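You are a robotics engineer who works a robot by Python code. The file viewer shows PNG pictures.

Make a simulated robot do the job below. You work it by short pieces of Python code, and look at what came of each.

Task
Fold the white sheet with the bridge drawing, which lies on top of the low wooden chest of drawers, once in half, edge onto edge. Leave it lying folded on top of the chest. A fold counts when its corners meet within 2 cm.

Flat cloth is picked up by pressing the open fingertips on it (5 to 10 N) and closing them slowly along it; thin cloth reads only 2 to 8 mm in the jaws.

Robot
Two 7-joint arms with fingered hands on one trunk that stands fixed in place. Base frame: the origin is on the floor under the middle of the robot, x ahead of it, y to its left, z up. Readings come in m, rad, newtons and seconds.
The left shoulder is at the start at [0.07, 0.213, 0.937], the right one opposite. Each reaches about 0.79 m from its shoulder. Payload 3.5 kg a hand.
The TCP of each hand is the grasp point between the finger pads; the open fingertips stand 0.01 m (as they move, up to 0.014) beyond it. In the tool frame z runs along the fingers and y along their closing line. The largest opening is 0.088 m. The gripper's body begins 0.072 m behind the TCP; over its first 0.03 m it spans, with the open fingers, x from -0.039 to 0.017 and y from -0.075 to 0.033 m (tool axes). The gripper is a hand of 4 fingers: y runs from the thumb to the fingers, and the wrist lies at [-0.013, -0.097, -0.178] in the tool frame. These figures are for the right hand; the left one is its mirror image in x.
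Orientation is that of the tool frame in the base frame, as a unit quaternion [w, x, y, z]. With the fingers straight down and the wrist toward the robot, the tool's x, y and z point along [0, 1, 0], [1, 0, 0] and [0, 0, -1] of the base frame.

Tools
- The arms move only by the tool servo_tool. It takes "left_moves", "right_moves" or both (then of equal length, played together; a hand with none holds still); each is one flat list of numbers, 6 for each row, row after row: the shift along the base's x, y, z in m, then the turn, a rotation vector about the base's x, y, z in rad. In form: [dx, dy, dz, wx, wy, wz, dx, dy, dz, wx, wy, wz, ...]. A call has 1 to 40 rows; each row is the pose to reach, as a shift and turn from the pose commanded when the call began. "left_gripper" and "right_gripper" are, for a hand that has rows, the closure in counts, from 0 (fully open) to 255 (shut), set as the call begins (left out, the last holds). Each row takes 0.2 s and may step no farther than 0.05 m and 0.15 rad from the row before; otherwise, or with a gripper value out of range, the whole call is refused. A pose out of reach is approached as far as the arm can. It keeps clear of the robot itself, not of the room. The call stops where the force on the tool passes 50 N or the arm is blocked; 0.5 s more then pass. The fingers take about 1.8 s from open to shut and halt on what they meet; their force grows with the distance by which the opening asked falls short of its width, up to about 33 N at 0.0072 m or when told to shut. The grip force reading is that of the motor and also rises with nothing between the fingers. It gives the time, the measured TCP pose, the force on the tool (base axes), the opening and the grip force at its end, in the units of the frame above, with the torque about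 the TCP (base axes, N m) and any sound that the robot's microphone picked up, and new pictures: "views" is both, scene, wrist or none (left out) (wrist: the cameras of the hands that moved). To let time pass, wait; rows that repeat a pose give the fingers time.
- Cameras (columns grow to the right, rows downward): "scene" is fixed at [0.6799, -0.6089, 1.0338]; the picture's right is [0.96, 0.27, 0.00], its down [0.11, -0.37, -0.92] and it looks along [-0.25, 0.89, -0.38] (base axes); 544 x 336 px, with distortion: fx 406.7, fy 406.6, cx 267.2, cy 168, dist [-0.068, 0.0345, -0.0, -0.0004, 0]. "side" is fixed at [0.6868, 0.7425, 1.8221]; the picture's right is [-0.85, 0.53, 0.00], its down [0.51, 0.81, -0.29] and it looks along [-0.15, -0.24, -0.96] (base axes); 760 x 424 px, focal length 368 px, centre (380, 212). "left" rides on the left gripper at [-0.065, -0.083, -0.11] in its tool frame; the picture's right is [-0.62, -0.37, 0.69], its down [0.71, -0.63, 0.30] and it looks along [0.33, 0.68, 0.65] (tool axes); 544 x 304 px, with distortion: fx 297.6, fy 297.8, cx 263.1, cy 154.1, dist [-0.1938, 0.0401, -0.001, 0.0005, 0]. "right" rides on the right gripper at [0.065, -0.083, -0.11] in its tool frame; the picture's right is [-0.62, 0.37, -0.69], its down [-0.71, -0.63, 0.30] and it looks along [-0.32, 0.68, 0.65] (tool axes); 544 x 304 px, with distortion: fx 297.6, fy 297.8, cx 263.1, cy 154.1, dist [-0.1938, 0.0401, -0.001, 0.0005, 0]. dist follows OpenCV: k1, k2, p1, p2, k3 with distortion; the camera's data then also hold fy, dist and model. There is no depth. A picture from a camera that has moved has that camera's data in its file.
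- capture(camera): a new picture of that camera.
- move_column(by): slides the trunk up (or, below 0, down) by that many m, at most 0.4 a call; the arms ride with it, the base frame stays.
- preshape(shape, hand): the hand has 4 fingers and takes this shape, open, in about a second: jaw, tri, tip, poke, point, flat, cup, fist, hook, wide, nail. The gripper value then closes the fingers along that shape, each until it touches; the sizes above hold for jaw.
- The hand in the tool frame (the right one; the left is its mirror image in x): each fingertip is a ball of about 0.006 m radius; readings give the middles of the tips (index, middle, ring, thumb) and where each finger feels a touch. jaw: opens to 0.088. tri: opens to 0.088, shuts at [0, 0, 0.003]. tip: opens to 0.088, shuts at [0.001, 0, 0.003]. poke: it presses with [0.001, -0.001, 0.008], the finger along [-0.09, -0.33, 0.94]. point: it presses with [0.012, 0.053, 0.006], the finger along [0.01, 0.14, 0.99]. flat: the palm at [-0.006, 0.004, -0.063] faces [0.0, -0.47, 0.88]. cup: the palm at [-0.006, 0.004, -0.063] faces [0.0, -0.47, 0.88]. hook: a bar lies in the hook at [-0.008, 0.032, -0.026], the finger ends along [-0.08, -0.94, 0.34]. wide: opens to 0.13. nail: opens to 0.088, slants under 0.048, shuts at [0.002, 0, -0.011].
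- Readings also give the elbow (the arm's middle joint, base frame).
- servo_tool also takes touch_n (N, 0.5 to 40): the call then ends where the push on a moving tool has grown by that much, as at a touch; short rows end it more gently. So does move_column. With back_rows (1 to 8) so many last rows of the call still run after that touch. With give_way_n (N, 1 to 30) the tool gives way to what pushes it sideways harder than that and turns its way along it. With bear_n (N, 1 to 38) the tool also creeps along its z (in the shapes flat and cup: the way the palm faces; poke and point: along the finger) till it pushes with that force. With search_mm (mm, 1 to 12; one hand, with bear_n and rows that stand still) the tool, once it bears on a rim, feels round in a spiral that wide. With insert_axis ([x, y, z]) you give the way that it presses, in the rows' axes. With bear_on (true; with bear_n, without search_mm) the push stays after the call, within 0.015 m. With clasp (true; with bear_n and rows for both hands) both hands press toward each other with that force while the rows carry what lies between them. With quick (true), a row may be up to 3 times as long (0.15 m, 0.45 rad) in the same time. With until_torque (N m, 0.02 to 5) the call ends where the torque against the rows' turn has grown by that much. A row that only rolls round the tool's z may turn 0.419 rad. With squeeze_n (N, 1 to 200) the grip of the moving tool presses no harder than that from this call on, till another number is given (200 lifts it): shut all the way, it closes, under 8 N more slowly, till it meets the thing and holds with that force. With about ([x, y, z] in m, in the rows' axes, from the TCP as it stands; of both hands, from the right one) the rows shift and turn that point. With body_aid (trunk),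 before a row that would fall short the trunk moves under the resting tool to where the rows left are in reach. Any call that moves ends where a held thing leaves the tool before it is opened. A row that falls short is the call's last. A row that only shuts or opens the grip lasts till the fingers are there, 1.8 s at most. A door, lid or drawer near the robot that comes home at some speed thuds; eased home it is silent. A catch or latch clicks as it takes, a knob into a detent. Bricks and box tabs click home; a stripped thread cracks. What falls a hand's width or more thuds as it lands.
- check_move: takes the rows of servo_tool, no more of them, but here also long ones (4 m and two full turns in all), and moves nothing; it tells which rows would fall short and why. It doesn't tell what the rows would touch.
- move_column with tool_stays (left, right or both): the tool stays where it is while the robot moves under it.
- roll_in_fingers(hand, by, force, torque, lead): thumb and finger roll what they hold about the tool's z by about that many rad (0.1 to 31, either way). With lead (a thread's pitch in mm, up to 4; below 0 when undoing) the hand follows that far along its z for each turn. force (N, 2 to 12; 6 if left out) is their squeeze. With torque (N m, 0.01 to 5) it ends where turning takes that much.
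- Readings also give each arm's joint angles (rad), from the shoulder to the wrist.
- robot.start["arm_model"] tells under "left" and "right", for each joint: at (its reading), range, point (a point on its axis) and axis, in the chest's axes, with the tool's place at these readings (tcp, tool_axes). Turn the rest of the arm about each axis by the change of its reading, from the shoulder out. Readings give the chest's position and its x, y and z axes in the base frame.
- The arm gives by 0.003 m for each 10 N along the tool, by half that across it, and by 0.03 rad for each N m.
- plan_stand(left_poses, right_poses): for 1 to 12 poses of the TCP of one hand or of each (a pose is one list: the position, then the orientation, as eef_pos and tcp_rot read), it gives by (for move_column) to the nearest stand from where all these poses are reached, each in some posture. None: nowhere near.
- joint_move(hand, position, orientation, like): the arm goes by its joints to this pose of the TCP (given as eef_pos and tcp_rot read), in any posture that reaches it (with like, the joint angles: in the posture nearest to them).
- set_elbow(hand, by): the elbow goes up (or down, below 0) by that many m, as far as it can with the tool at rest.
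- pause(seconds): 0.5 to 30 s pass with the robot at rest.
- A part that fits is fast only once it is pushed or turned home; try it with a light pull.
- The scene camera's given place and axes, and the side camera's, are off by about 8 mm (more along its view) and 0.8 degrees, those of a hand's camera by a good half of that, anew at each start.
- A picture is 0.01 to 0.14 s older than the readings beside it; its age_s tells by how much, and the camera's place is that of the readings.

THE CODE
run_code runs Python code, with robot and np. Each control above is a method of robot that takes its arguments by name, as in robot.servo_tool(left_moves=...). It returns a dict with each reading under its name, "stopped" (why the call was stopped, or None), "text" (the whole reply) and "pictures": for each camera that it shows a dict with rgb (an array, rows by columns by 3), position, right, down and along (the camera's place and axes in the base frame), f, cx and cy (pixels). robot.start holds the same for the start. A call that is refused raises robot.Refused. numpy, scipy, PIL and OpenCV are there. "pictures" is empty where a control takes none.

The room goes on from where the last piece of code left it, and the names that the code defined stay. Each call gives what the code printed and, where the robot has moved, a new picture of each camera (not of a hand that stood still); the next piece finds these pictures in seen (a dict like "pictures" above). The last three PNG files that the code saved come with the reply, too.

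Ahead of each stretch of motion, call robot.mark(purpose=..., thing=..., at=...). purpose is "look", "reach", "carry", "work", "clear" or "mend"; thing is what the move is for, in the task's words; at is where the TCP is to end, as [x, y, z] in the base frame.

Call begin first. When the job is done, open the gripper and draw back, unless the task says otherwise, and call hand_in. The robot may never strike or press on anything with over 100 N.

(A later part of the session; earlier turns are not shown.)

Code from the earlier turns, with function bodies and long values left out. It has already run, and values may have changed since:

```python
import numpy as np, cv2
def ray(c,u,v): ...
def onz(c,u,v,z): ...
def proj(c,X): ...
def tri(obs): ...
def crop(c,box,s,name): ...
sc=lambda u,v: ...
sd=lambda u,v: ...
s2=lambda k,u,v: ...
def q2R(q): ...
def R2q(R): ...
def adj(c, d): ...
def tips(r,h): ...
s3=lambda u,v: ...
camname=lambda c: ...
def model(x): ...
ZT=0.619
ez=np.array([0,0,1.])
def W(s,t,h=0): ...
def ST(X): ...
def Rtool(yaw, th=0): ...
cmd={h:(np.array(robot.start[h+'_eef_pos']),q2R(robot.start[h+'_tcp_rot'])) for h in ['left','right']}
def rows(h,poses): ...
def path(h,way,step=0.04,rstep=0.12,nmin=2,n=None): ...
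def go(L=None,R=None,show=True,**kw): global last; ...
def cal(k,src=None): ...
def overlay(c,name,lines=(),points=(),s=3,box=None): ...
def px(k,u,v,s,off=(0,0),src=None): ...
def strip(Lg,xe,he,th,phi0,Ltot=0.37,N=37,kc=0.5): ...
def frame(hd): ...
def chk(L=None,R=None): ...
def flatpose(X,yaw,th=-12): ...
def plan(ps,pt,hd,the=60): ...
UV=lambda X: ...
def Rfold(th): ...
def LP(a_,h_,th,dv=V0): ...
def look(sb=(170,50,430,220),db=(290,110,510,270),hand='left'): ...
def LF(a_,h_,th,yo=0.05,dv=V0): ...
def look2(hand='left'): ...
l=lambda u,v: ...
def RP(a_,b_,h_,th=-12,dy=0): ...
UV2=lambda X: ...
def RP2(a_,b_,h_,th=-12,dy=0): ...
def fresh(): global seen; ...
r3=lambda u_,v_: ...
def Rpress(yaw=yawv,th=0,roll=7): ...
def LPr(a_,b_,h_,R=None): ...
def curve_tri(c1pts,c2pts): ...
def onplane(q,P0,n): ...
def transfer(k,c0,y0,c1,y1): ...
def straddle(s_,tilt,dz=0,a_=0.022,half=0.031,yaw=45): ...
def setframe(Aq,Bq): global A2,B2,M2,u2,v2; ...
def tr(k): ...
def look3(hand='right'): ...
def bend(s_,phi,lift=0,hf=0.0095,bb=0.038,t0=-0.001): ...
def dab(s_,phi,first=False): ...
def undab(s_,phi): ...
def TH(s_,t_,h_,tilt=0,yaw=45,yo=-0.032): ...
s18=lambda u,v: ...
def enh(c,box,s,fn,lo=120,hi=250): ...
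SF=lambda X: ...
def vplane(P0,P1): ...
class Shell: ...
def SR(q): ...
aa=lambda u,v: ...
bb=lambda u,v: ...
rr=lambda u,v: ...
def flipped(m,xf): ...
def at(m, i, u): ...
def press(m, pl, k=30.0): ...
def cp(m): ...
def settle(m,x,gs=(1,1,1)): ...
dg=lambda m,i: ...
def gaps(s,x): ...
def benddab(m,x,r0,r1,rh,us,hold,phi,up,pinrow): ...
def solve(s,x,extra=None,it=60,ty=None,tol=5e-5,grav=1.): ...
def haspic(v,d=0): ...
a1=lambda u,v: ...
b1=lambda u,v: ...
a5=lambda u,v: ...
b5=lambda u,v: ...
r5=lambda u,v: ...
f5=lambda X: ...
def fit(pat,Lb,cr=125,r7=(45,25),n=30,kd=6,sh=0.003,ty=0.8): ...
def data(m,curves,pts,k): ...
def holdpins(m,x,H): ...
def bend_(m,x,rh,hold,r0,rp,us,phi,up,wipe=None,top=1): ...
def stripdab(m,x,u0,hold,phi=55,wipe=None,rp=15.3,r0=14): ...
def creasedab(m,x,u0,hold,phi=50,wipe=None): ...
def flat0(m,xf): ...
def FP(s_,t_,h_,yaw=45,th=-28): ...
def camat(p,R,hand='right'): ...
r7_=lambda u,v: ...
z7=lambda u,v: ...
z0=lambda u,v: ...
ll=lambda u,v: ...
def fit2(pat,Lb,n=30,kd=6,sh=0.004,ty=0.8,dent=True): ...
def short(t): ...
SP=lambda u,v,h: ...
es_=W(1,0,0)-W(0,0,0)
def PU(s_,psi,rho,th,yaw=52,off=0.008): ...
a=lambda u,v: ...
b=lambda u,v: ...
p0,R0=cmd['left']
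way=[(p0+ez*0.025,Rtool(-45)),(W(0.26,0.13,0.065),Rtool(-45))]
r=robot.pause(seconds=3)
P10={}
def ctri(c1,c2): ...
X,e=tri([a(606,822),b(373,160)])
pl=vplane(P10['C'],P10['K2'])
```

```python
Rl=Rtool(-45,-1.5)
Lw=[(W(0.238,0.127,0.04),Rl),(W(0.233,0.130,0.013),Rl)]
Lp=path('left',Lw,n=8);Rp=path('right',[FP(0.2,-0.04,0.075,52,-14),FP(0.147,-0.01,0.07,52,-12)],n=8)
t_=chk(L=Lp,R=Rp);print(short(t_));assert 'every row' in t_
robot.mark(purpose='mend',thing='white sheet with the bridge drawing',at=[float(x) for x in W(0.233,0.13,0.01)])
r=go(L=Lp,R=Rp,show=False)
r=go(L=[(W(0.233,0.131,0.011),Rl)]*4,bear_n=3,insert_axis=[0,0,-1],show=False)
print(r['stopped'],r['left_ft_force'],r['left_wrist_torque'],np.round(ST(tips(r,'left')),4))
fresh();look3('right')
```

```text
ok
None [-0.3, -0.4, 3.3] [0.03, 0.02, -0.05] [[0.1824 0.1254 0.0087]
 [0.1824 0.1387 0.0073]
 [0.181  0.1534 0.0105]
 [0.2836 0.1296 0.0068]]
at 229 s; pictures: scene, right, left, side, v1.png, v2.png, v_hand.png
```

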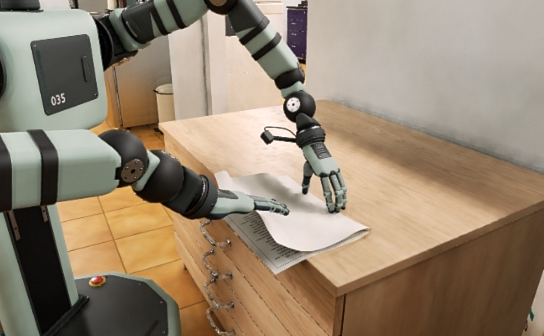

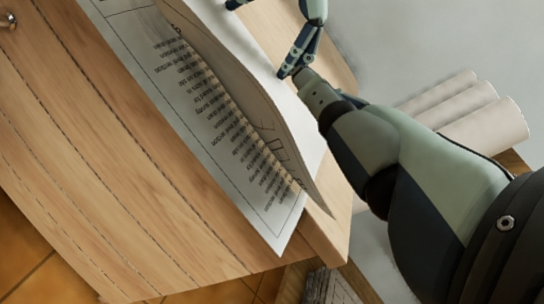

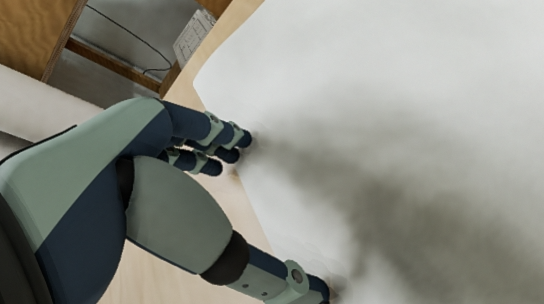

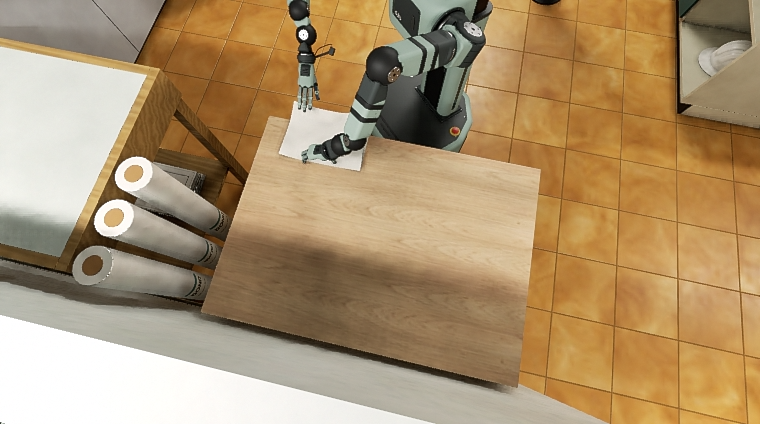

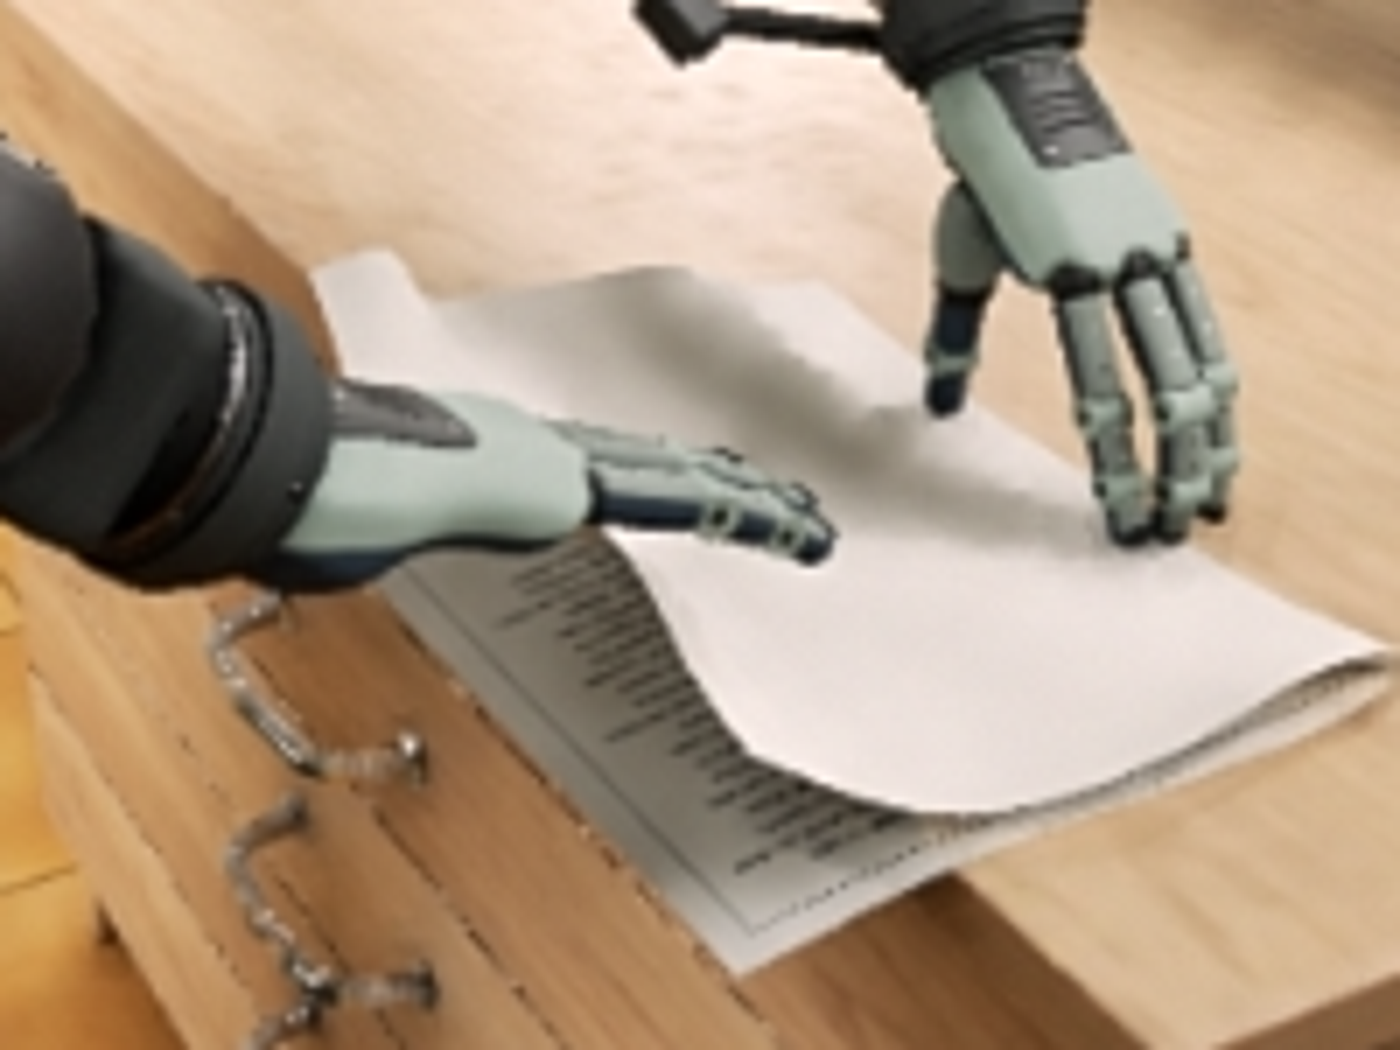

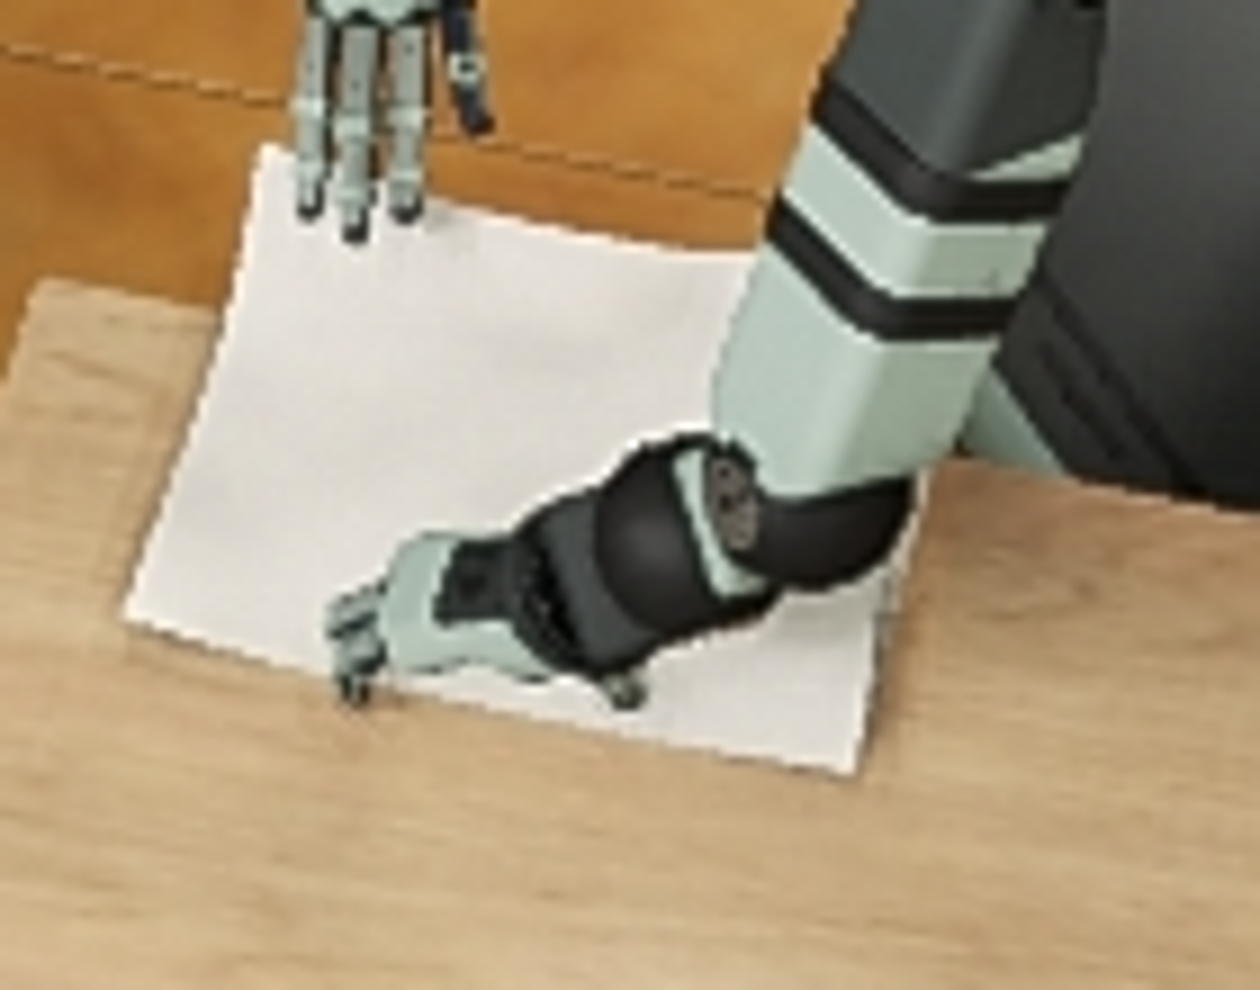

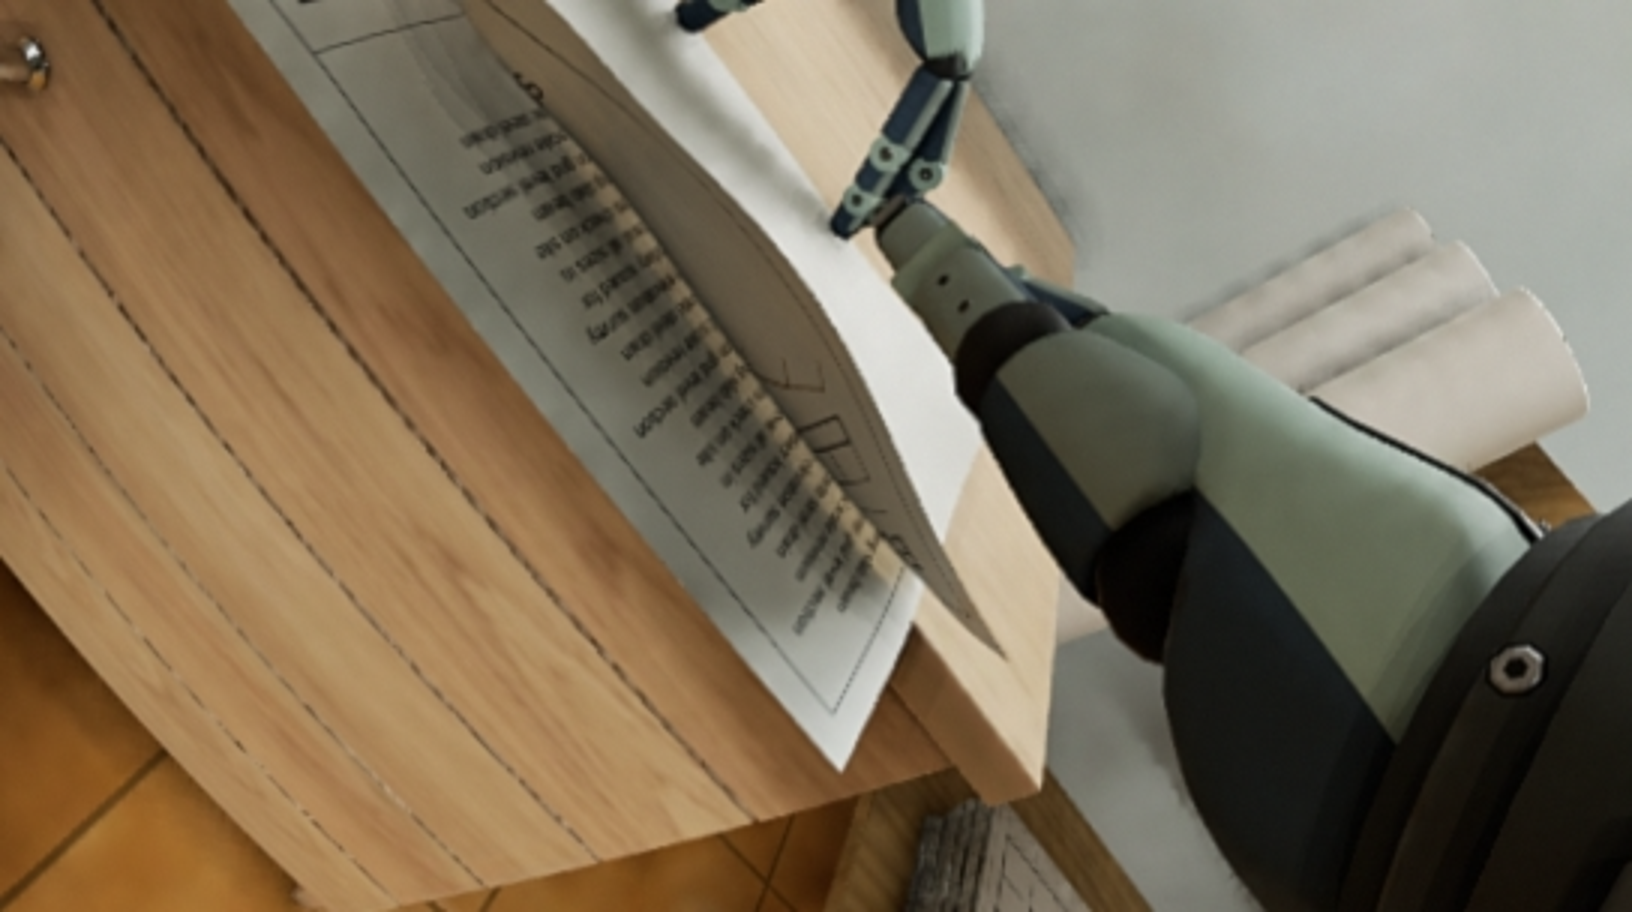

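```python
way=[FP(0.146,0.012,0.04,50,-8),FP(0.145,0.014,0.010,50,-10)]
pth=path('right',way,step=0.012,rstep=0.05);t_=chk(R=pth);print(short(t_));assert 'every row' in t_
robot.mark(purpose='mend',thing='white sheet with the bridge drawing',at=[float(x) for x in pth[-1][0]])
r=go(R=pth,show=False)
r=go(R=[FP(0.145,0.014,0.0085,50,-10)]*3,bear_n=2.5,insert_axis=[0,0,-1],show=False)
print(r['stopped'],r['right_ft_force'],r['left_ft_force'],np.round(ST(tips(r,'right')),4))
fresh();look3('right')
```

```text
ok
None [-0.1, -0.5, 1.6] [0.0, 0.3, 1.5] [[ 0.1628  0.0037  0.0115]
 [ 0.1446  0.0133  0.0084]
 [ 0.1256  0.0065  0.0097]
 [ 0.1836 -0.0369  0.0222]]
at 234 s; pictures: scene, right, left, side, v1.png, v2.png, v_hand.png
```

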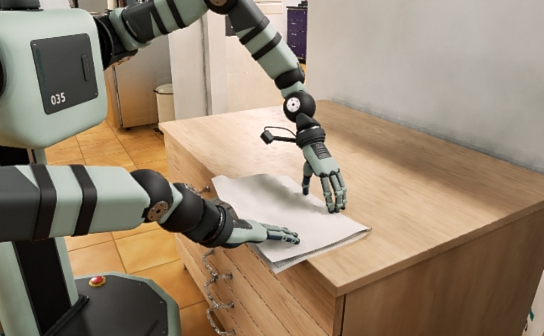

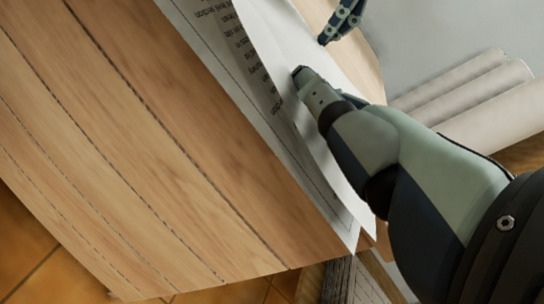

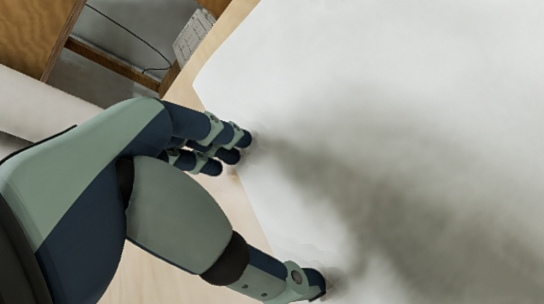

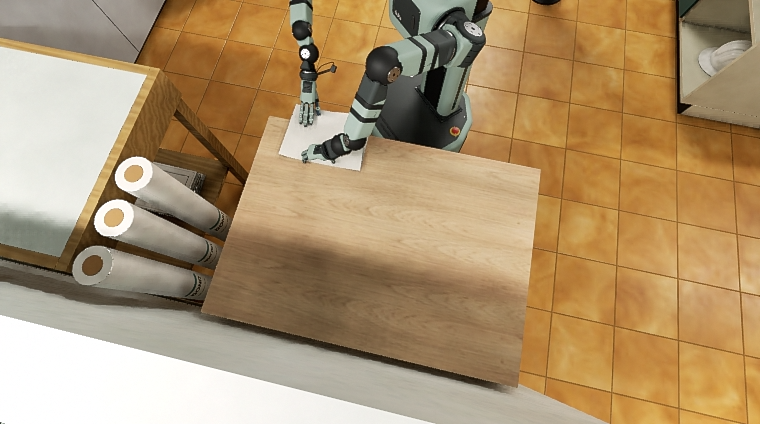

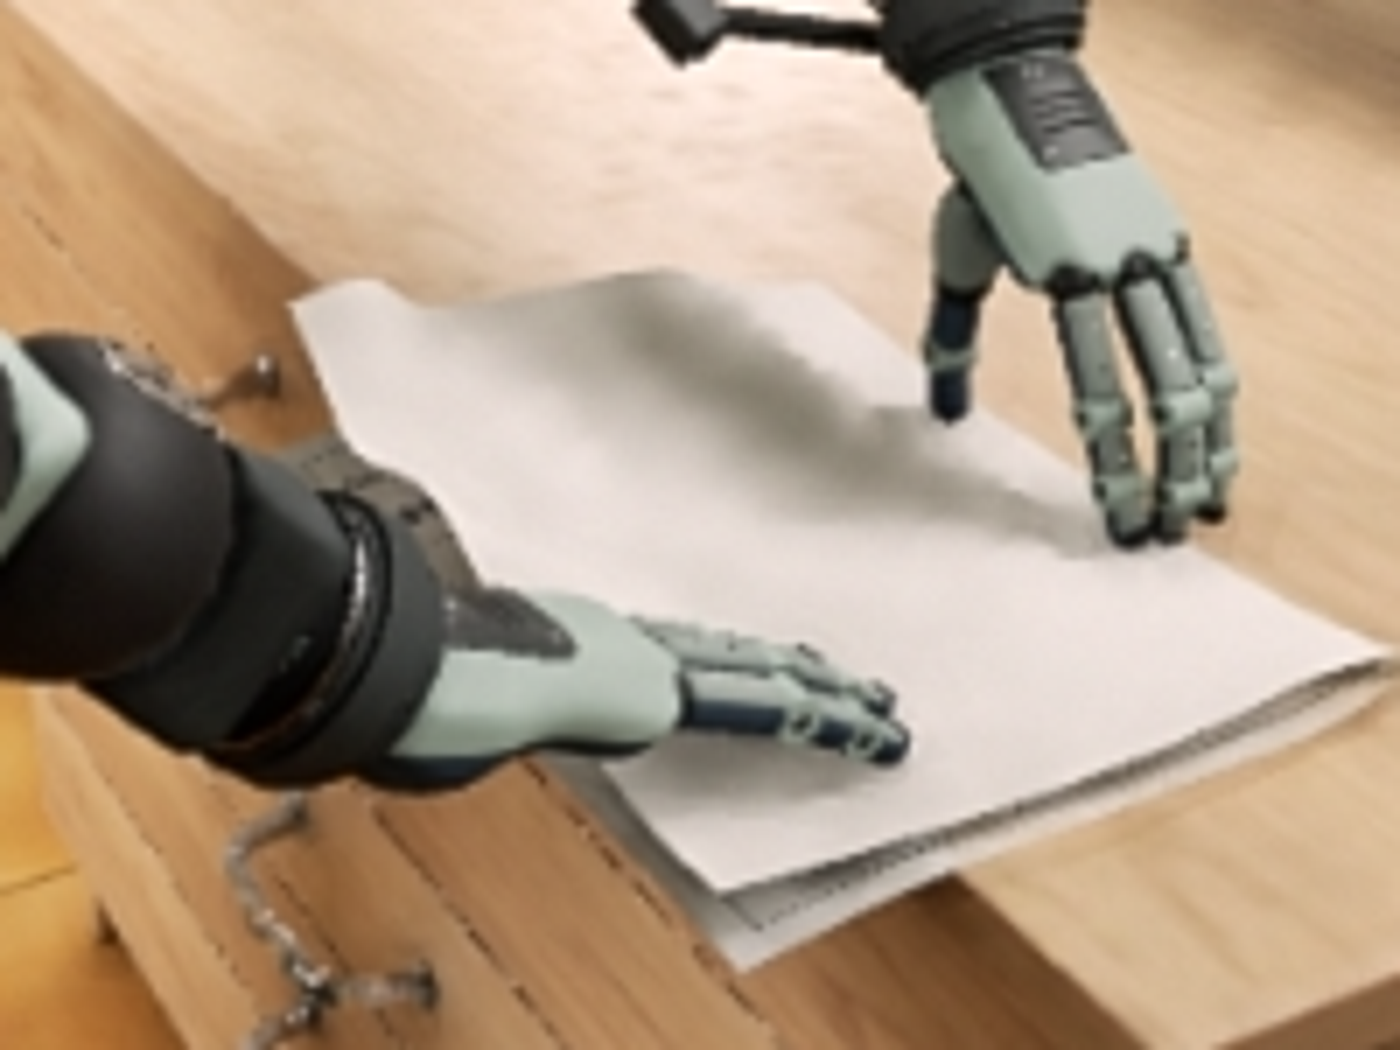

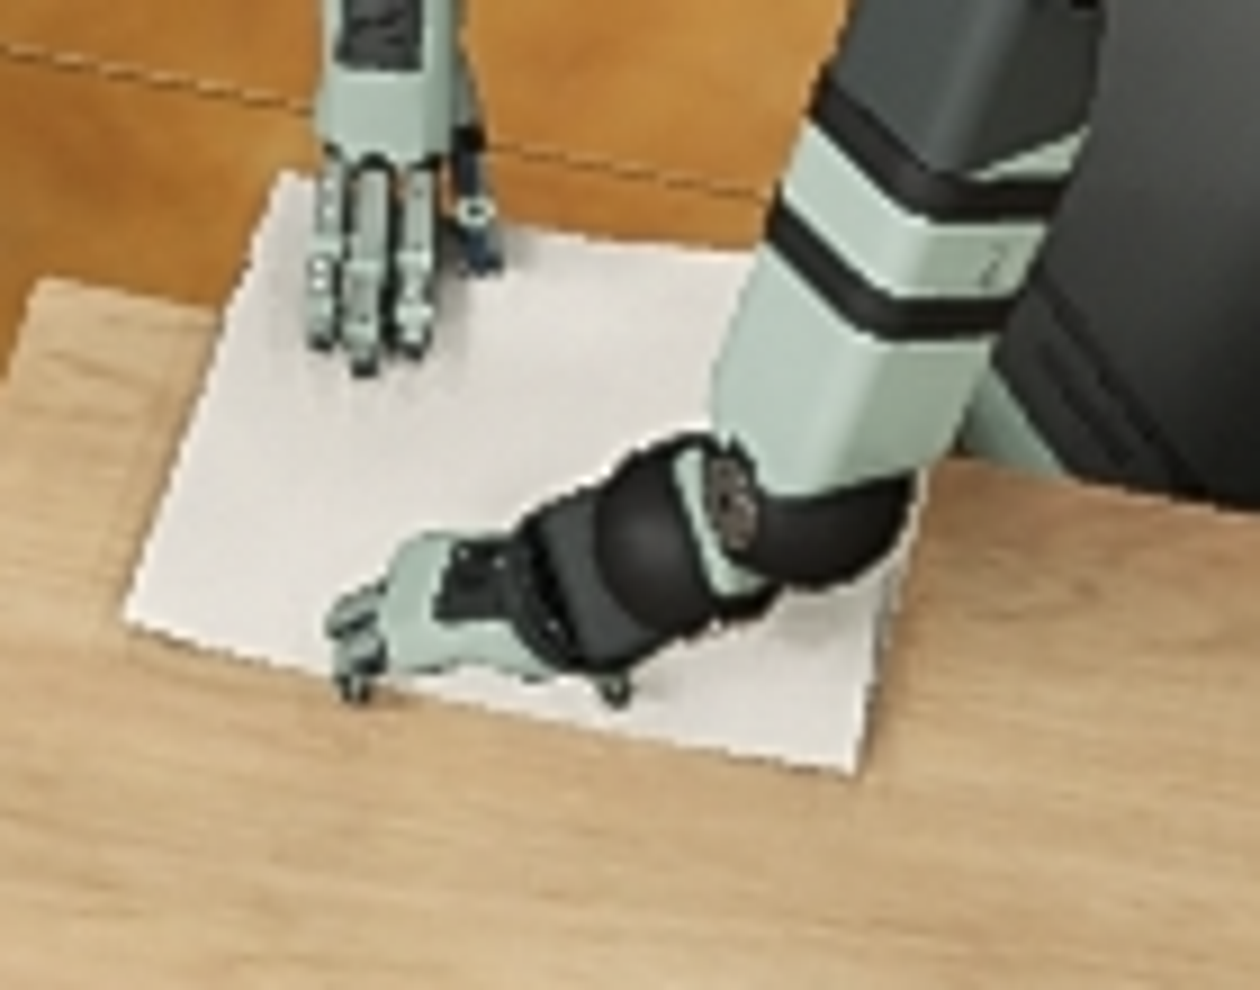

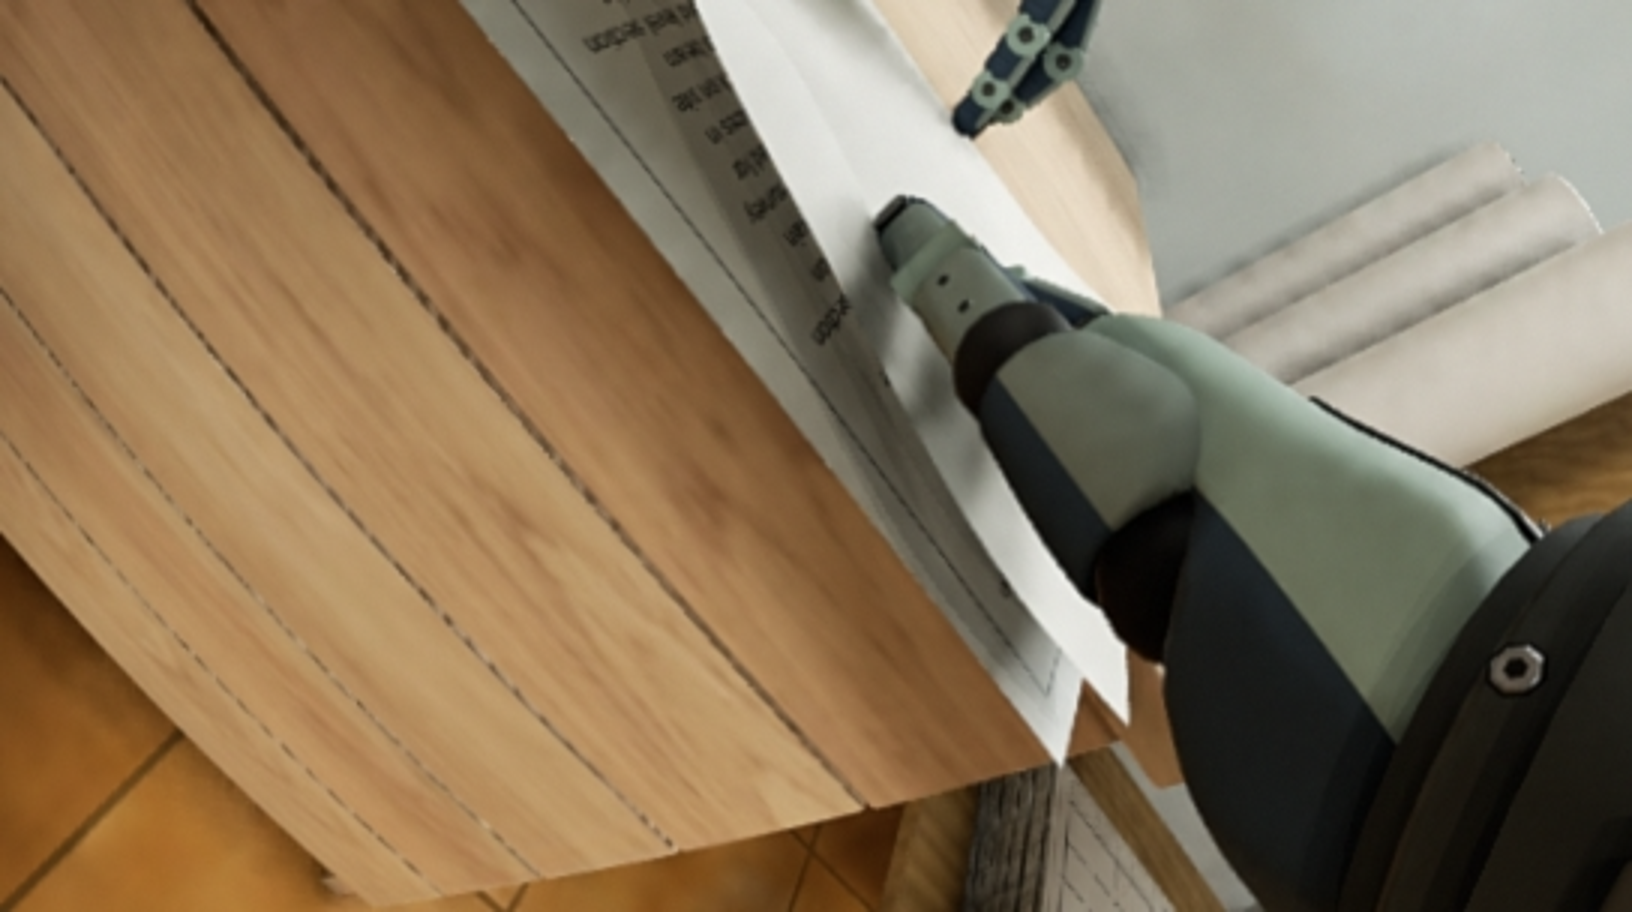

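```python
print('C',np.round(ST(tri([a(722,890),r3(1128,722)])[0]),4),'B',np.round(ST(tri([a(740,972),r3(1060,765)])[0]),4))
Rl=Rtool(-45,-1.3);p0,_=cmd['left']
Lw=[(p0+ez*0.035,Rl),(W(0.19,0.085,0.06),Rl),(W(0.15,0.03,0.045),Rl),(W(0.148,0.0125,0.015),Rl)]
Lp=path('left',Lw,step=0.018);t_=chk(L=Lp);print(len(Lp),short(t_));assert 'every row' in t_
robot.mark(purpose='mend',thing='white sheet with the bridge drawing',at=[float(x) for x in W(0.148,0.0125,0.01)])
r=go(L=Lp,show=False);print(r['stopped'],r['left_ft_force'],r['right_ft_force'])
r=go(L=[(W(0.148,0.0125,0.011),Rl)]*4,bear_n=4,bear_on=True,insert_axis=[0,0,-1],show=False)
print(r['stopped'],r['left_ft_force'],r['left_wrist_torque'],np.round(ST(tips(r,'left')),4))
fresh();look3('right')
```

```text
C [ 0.0899 -0.0607  0.01  ] B [ 0.0828 -0.0597 -0.0088]
14 ok
None [0.9, -0.2, -0.1] [0.0, 0.1, 4.5]
None [-0.4, -1.3, 5.3] [0.14, 0.17, 0.04] [[0.0988 0.0071 0.0107]
 [0.0996 0.0211 0.0089]
 [0.0974 0.0351 0.0126]
 [0.2001 0.0107 0.0089]]
at 241 s; pictures: scene, left, side, v1.png, v2.png, v_hand.png
```

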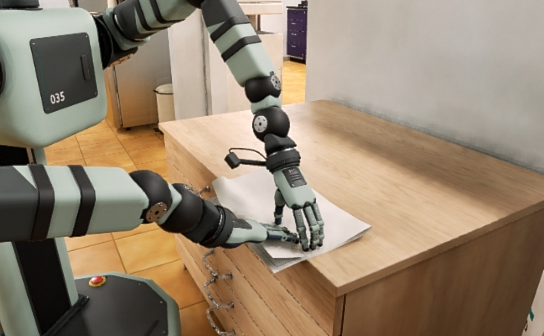

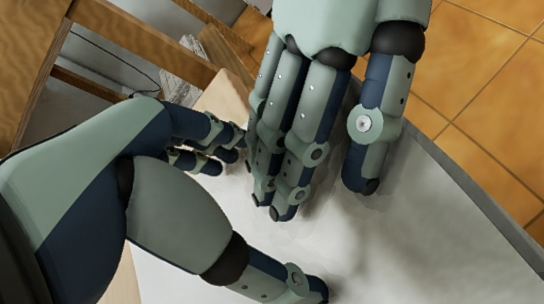

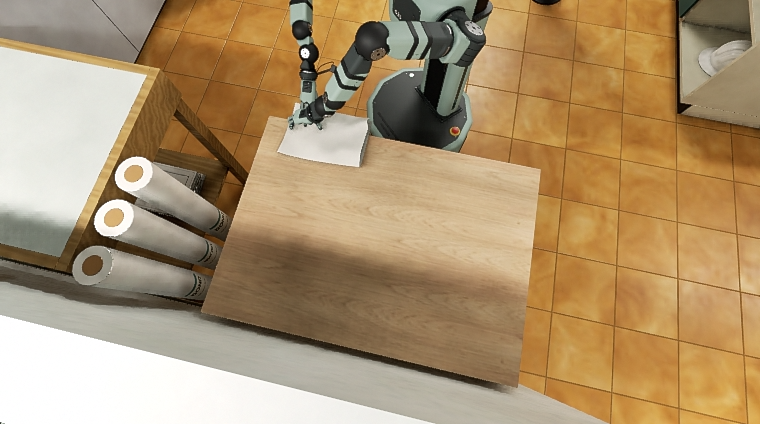

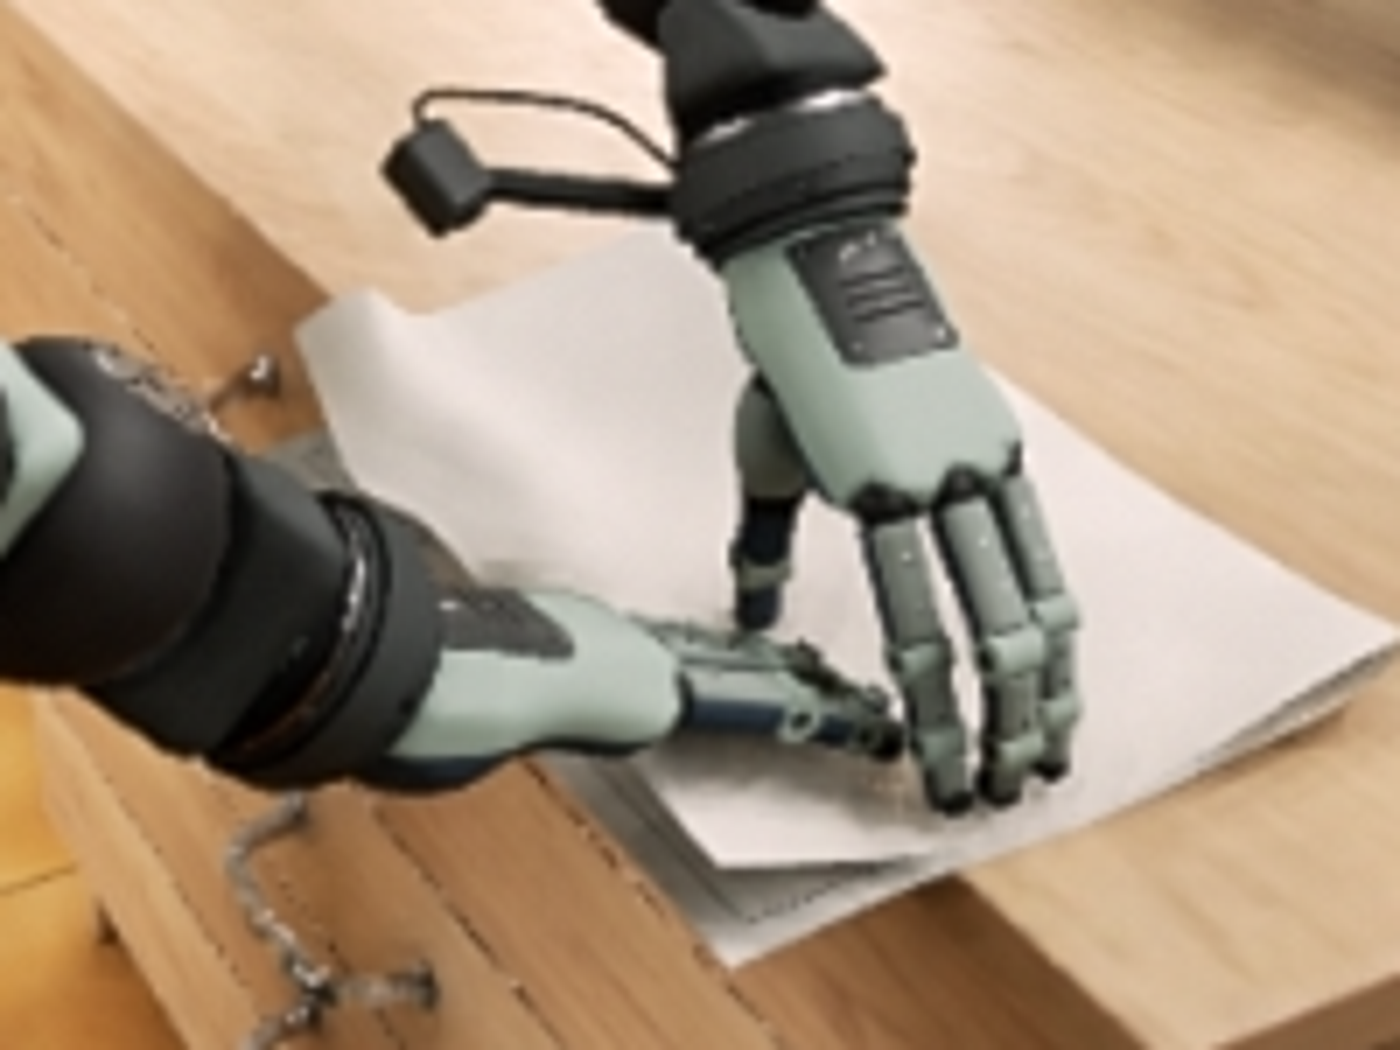

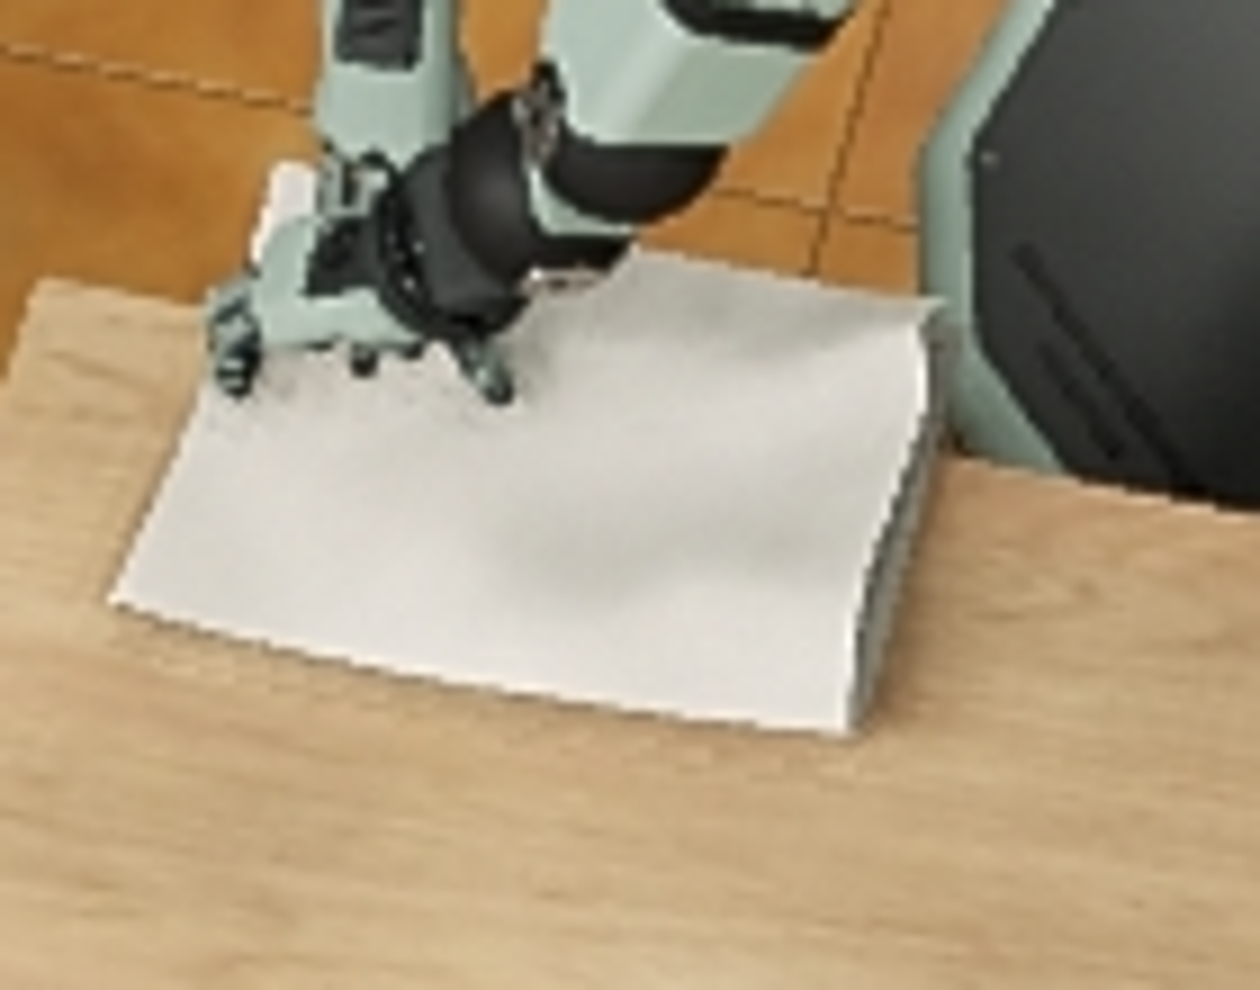

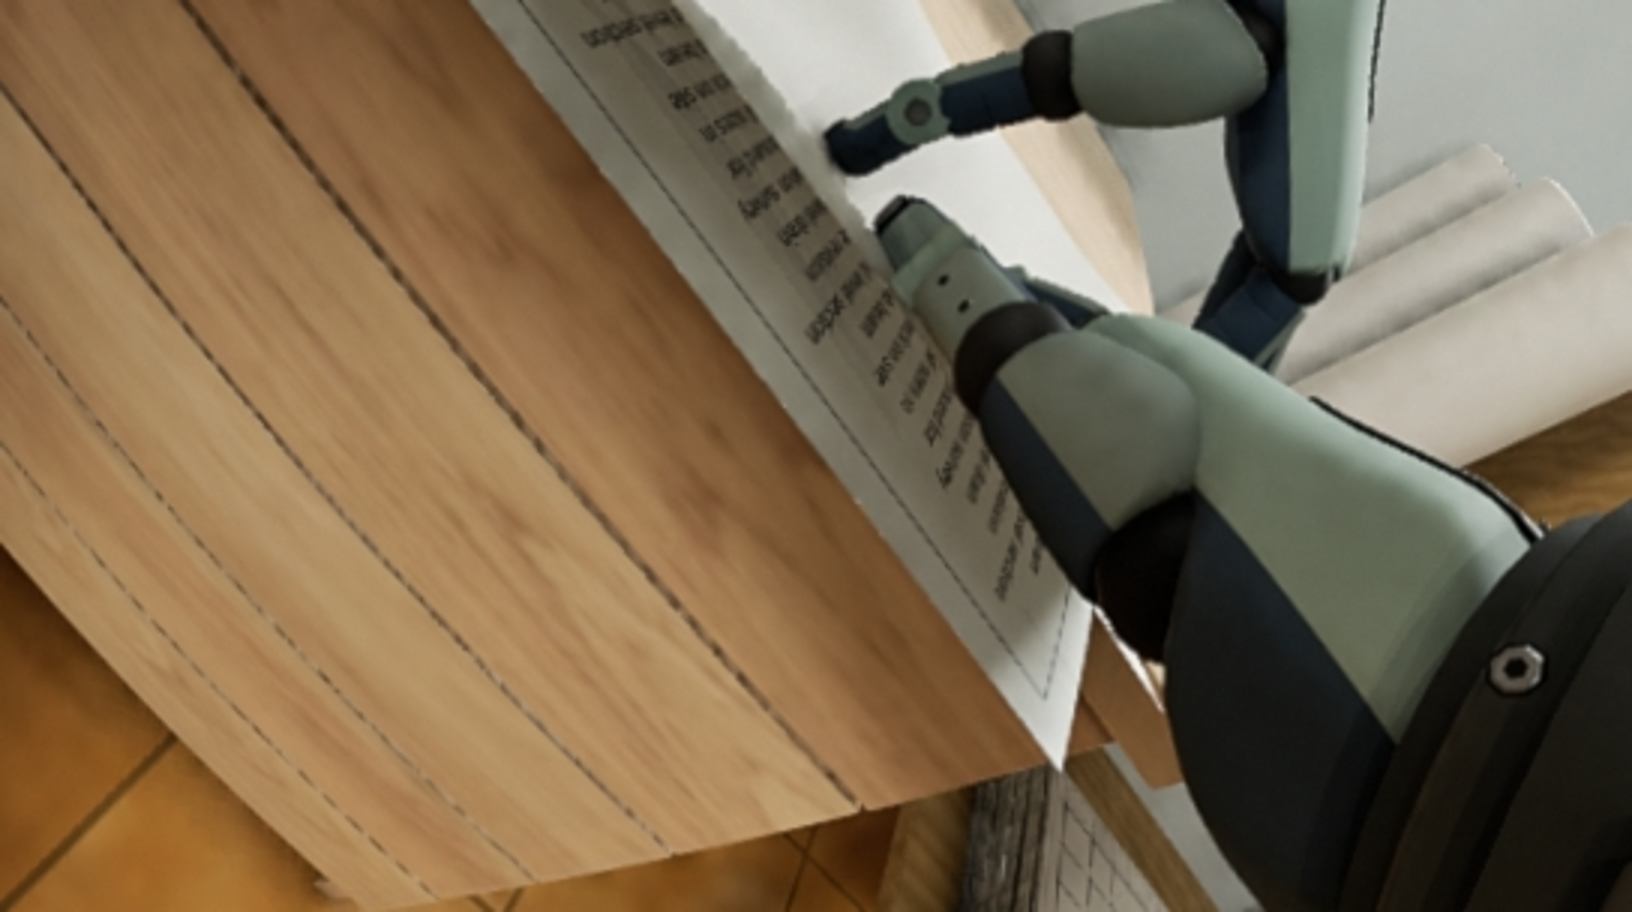

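```python
def PU(s_,psi,rho,th,yaw=52,off=0.008,t0=-0.008):
    f=np.radians(psi);return FP(s_,t0-rho*np.cos(f)-off*np.sin(f),0.001-rho*np.sin(f)+off*np.cos(f),yaw,th)
way=[FP(0.145,0.008,0.016,50,-10),FP(0.135,-0.022,0.026,52,-14),PU(0.125,-12,0.034,-18),PU(0.122,15,0.034,-24),PU(0.12,40,0.034,-31),PU(0.12,62,0.034,-37)]
pth=path('right',way,step=0.009,rstep=0.05);t_=chk(R=pth);print(len(pth),short(t_));assert 'every row' in t_
robot.mark(purpose='mend',thing='white sheet with the bridge drawing',at=[float(x) for x in pth[-1][0]])
r=go(R=pth+[pth[-1]]*3,show=False)
print(r['stopped'],r.get('right_mean force'),r.get('left_mean force'),np.round(ST(tips(r,'right')),4))
fresh();look3('right')
```

```text
19 ok
None [-0.13, -0.25, 0.32] [-0.07, 0.32, 3.63] [[ 0.1375 -0.0413 -0.028 ]
 [ 0.1194 -0.0317 -0.0288]
 [ 0.1006 -0.0365 -0.0299]
 [ 0.1568 -0.0834 -0.0354]]
at 248 s; pictures: scene, right, left, side, v1.png, v2.png, v_hand.png
```

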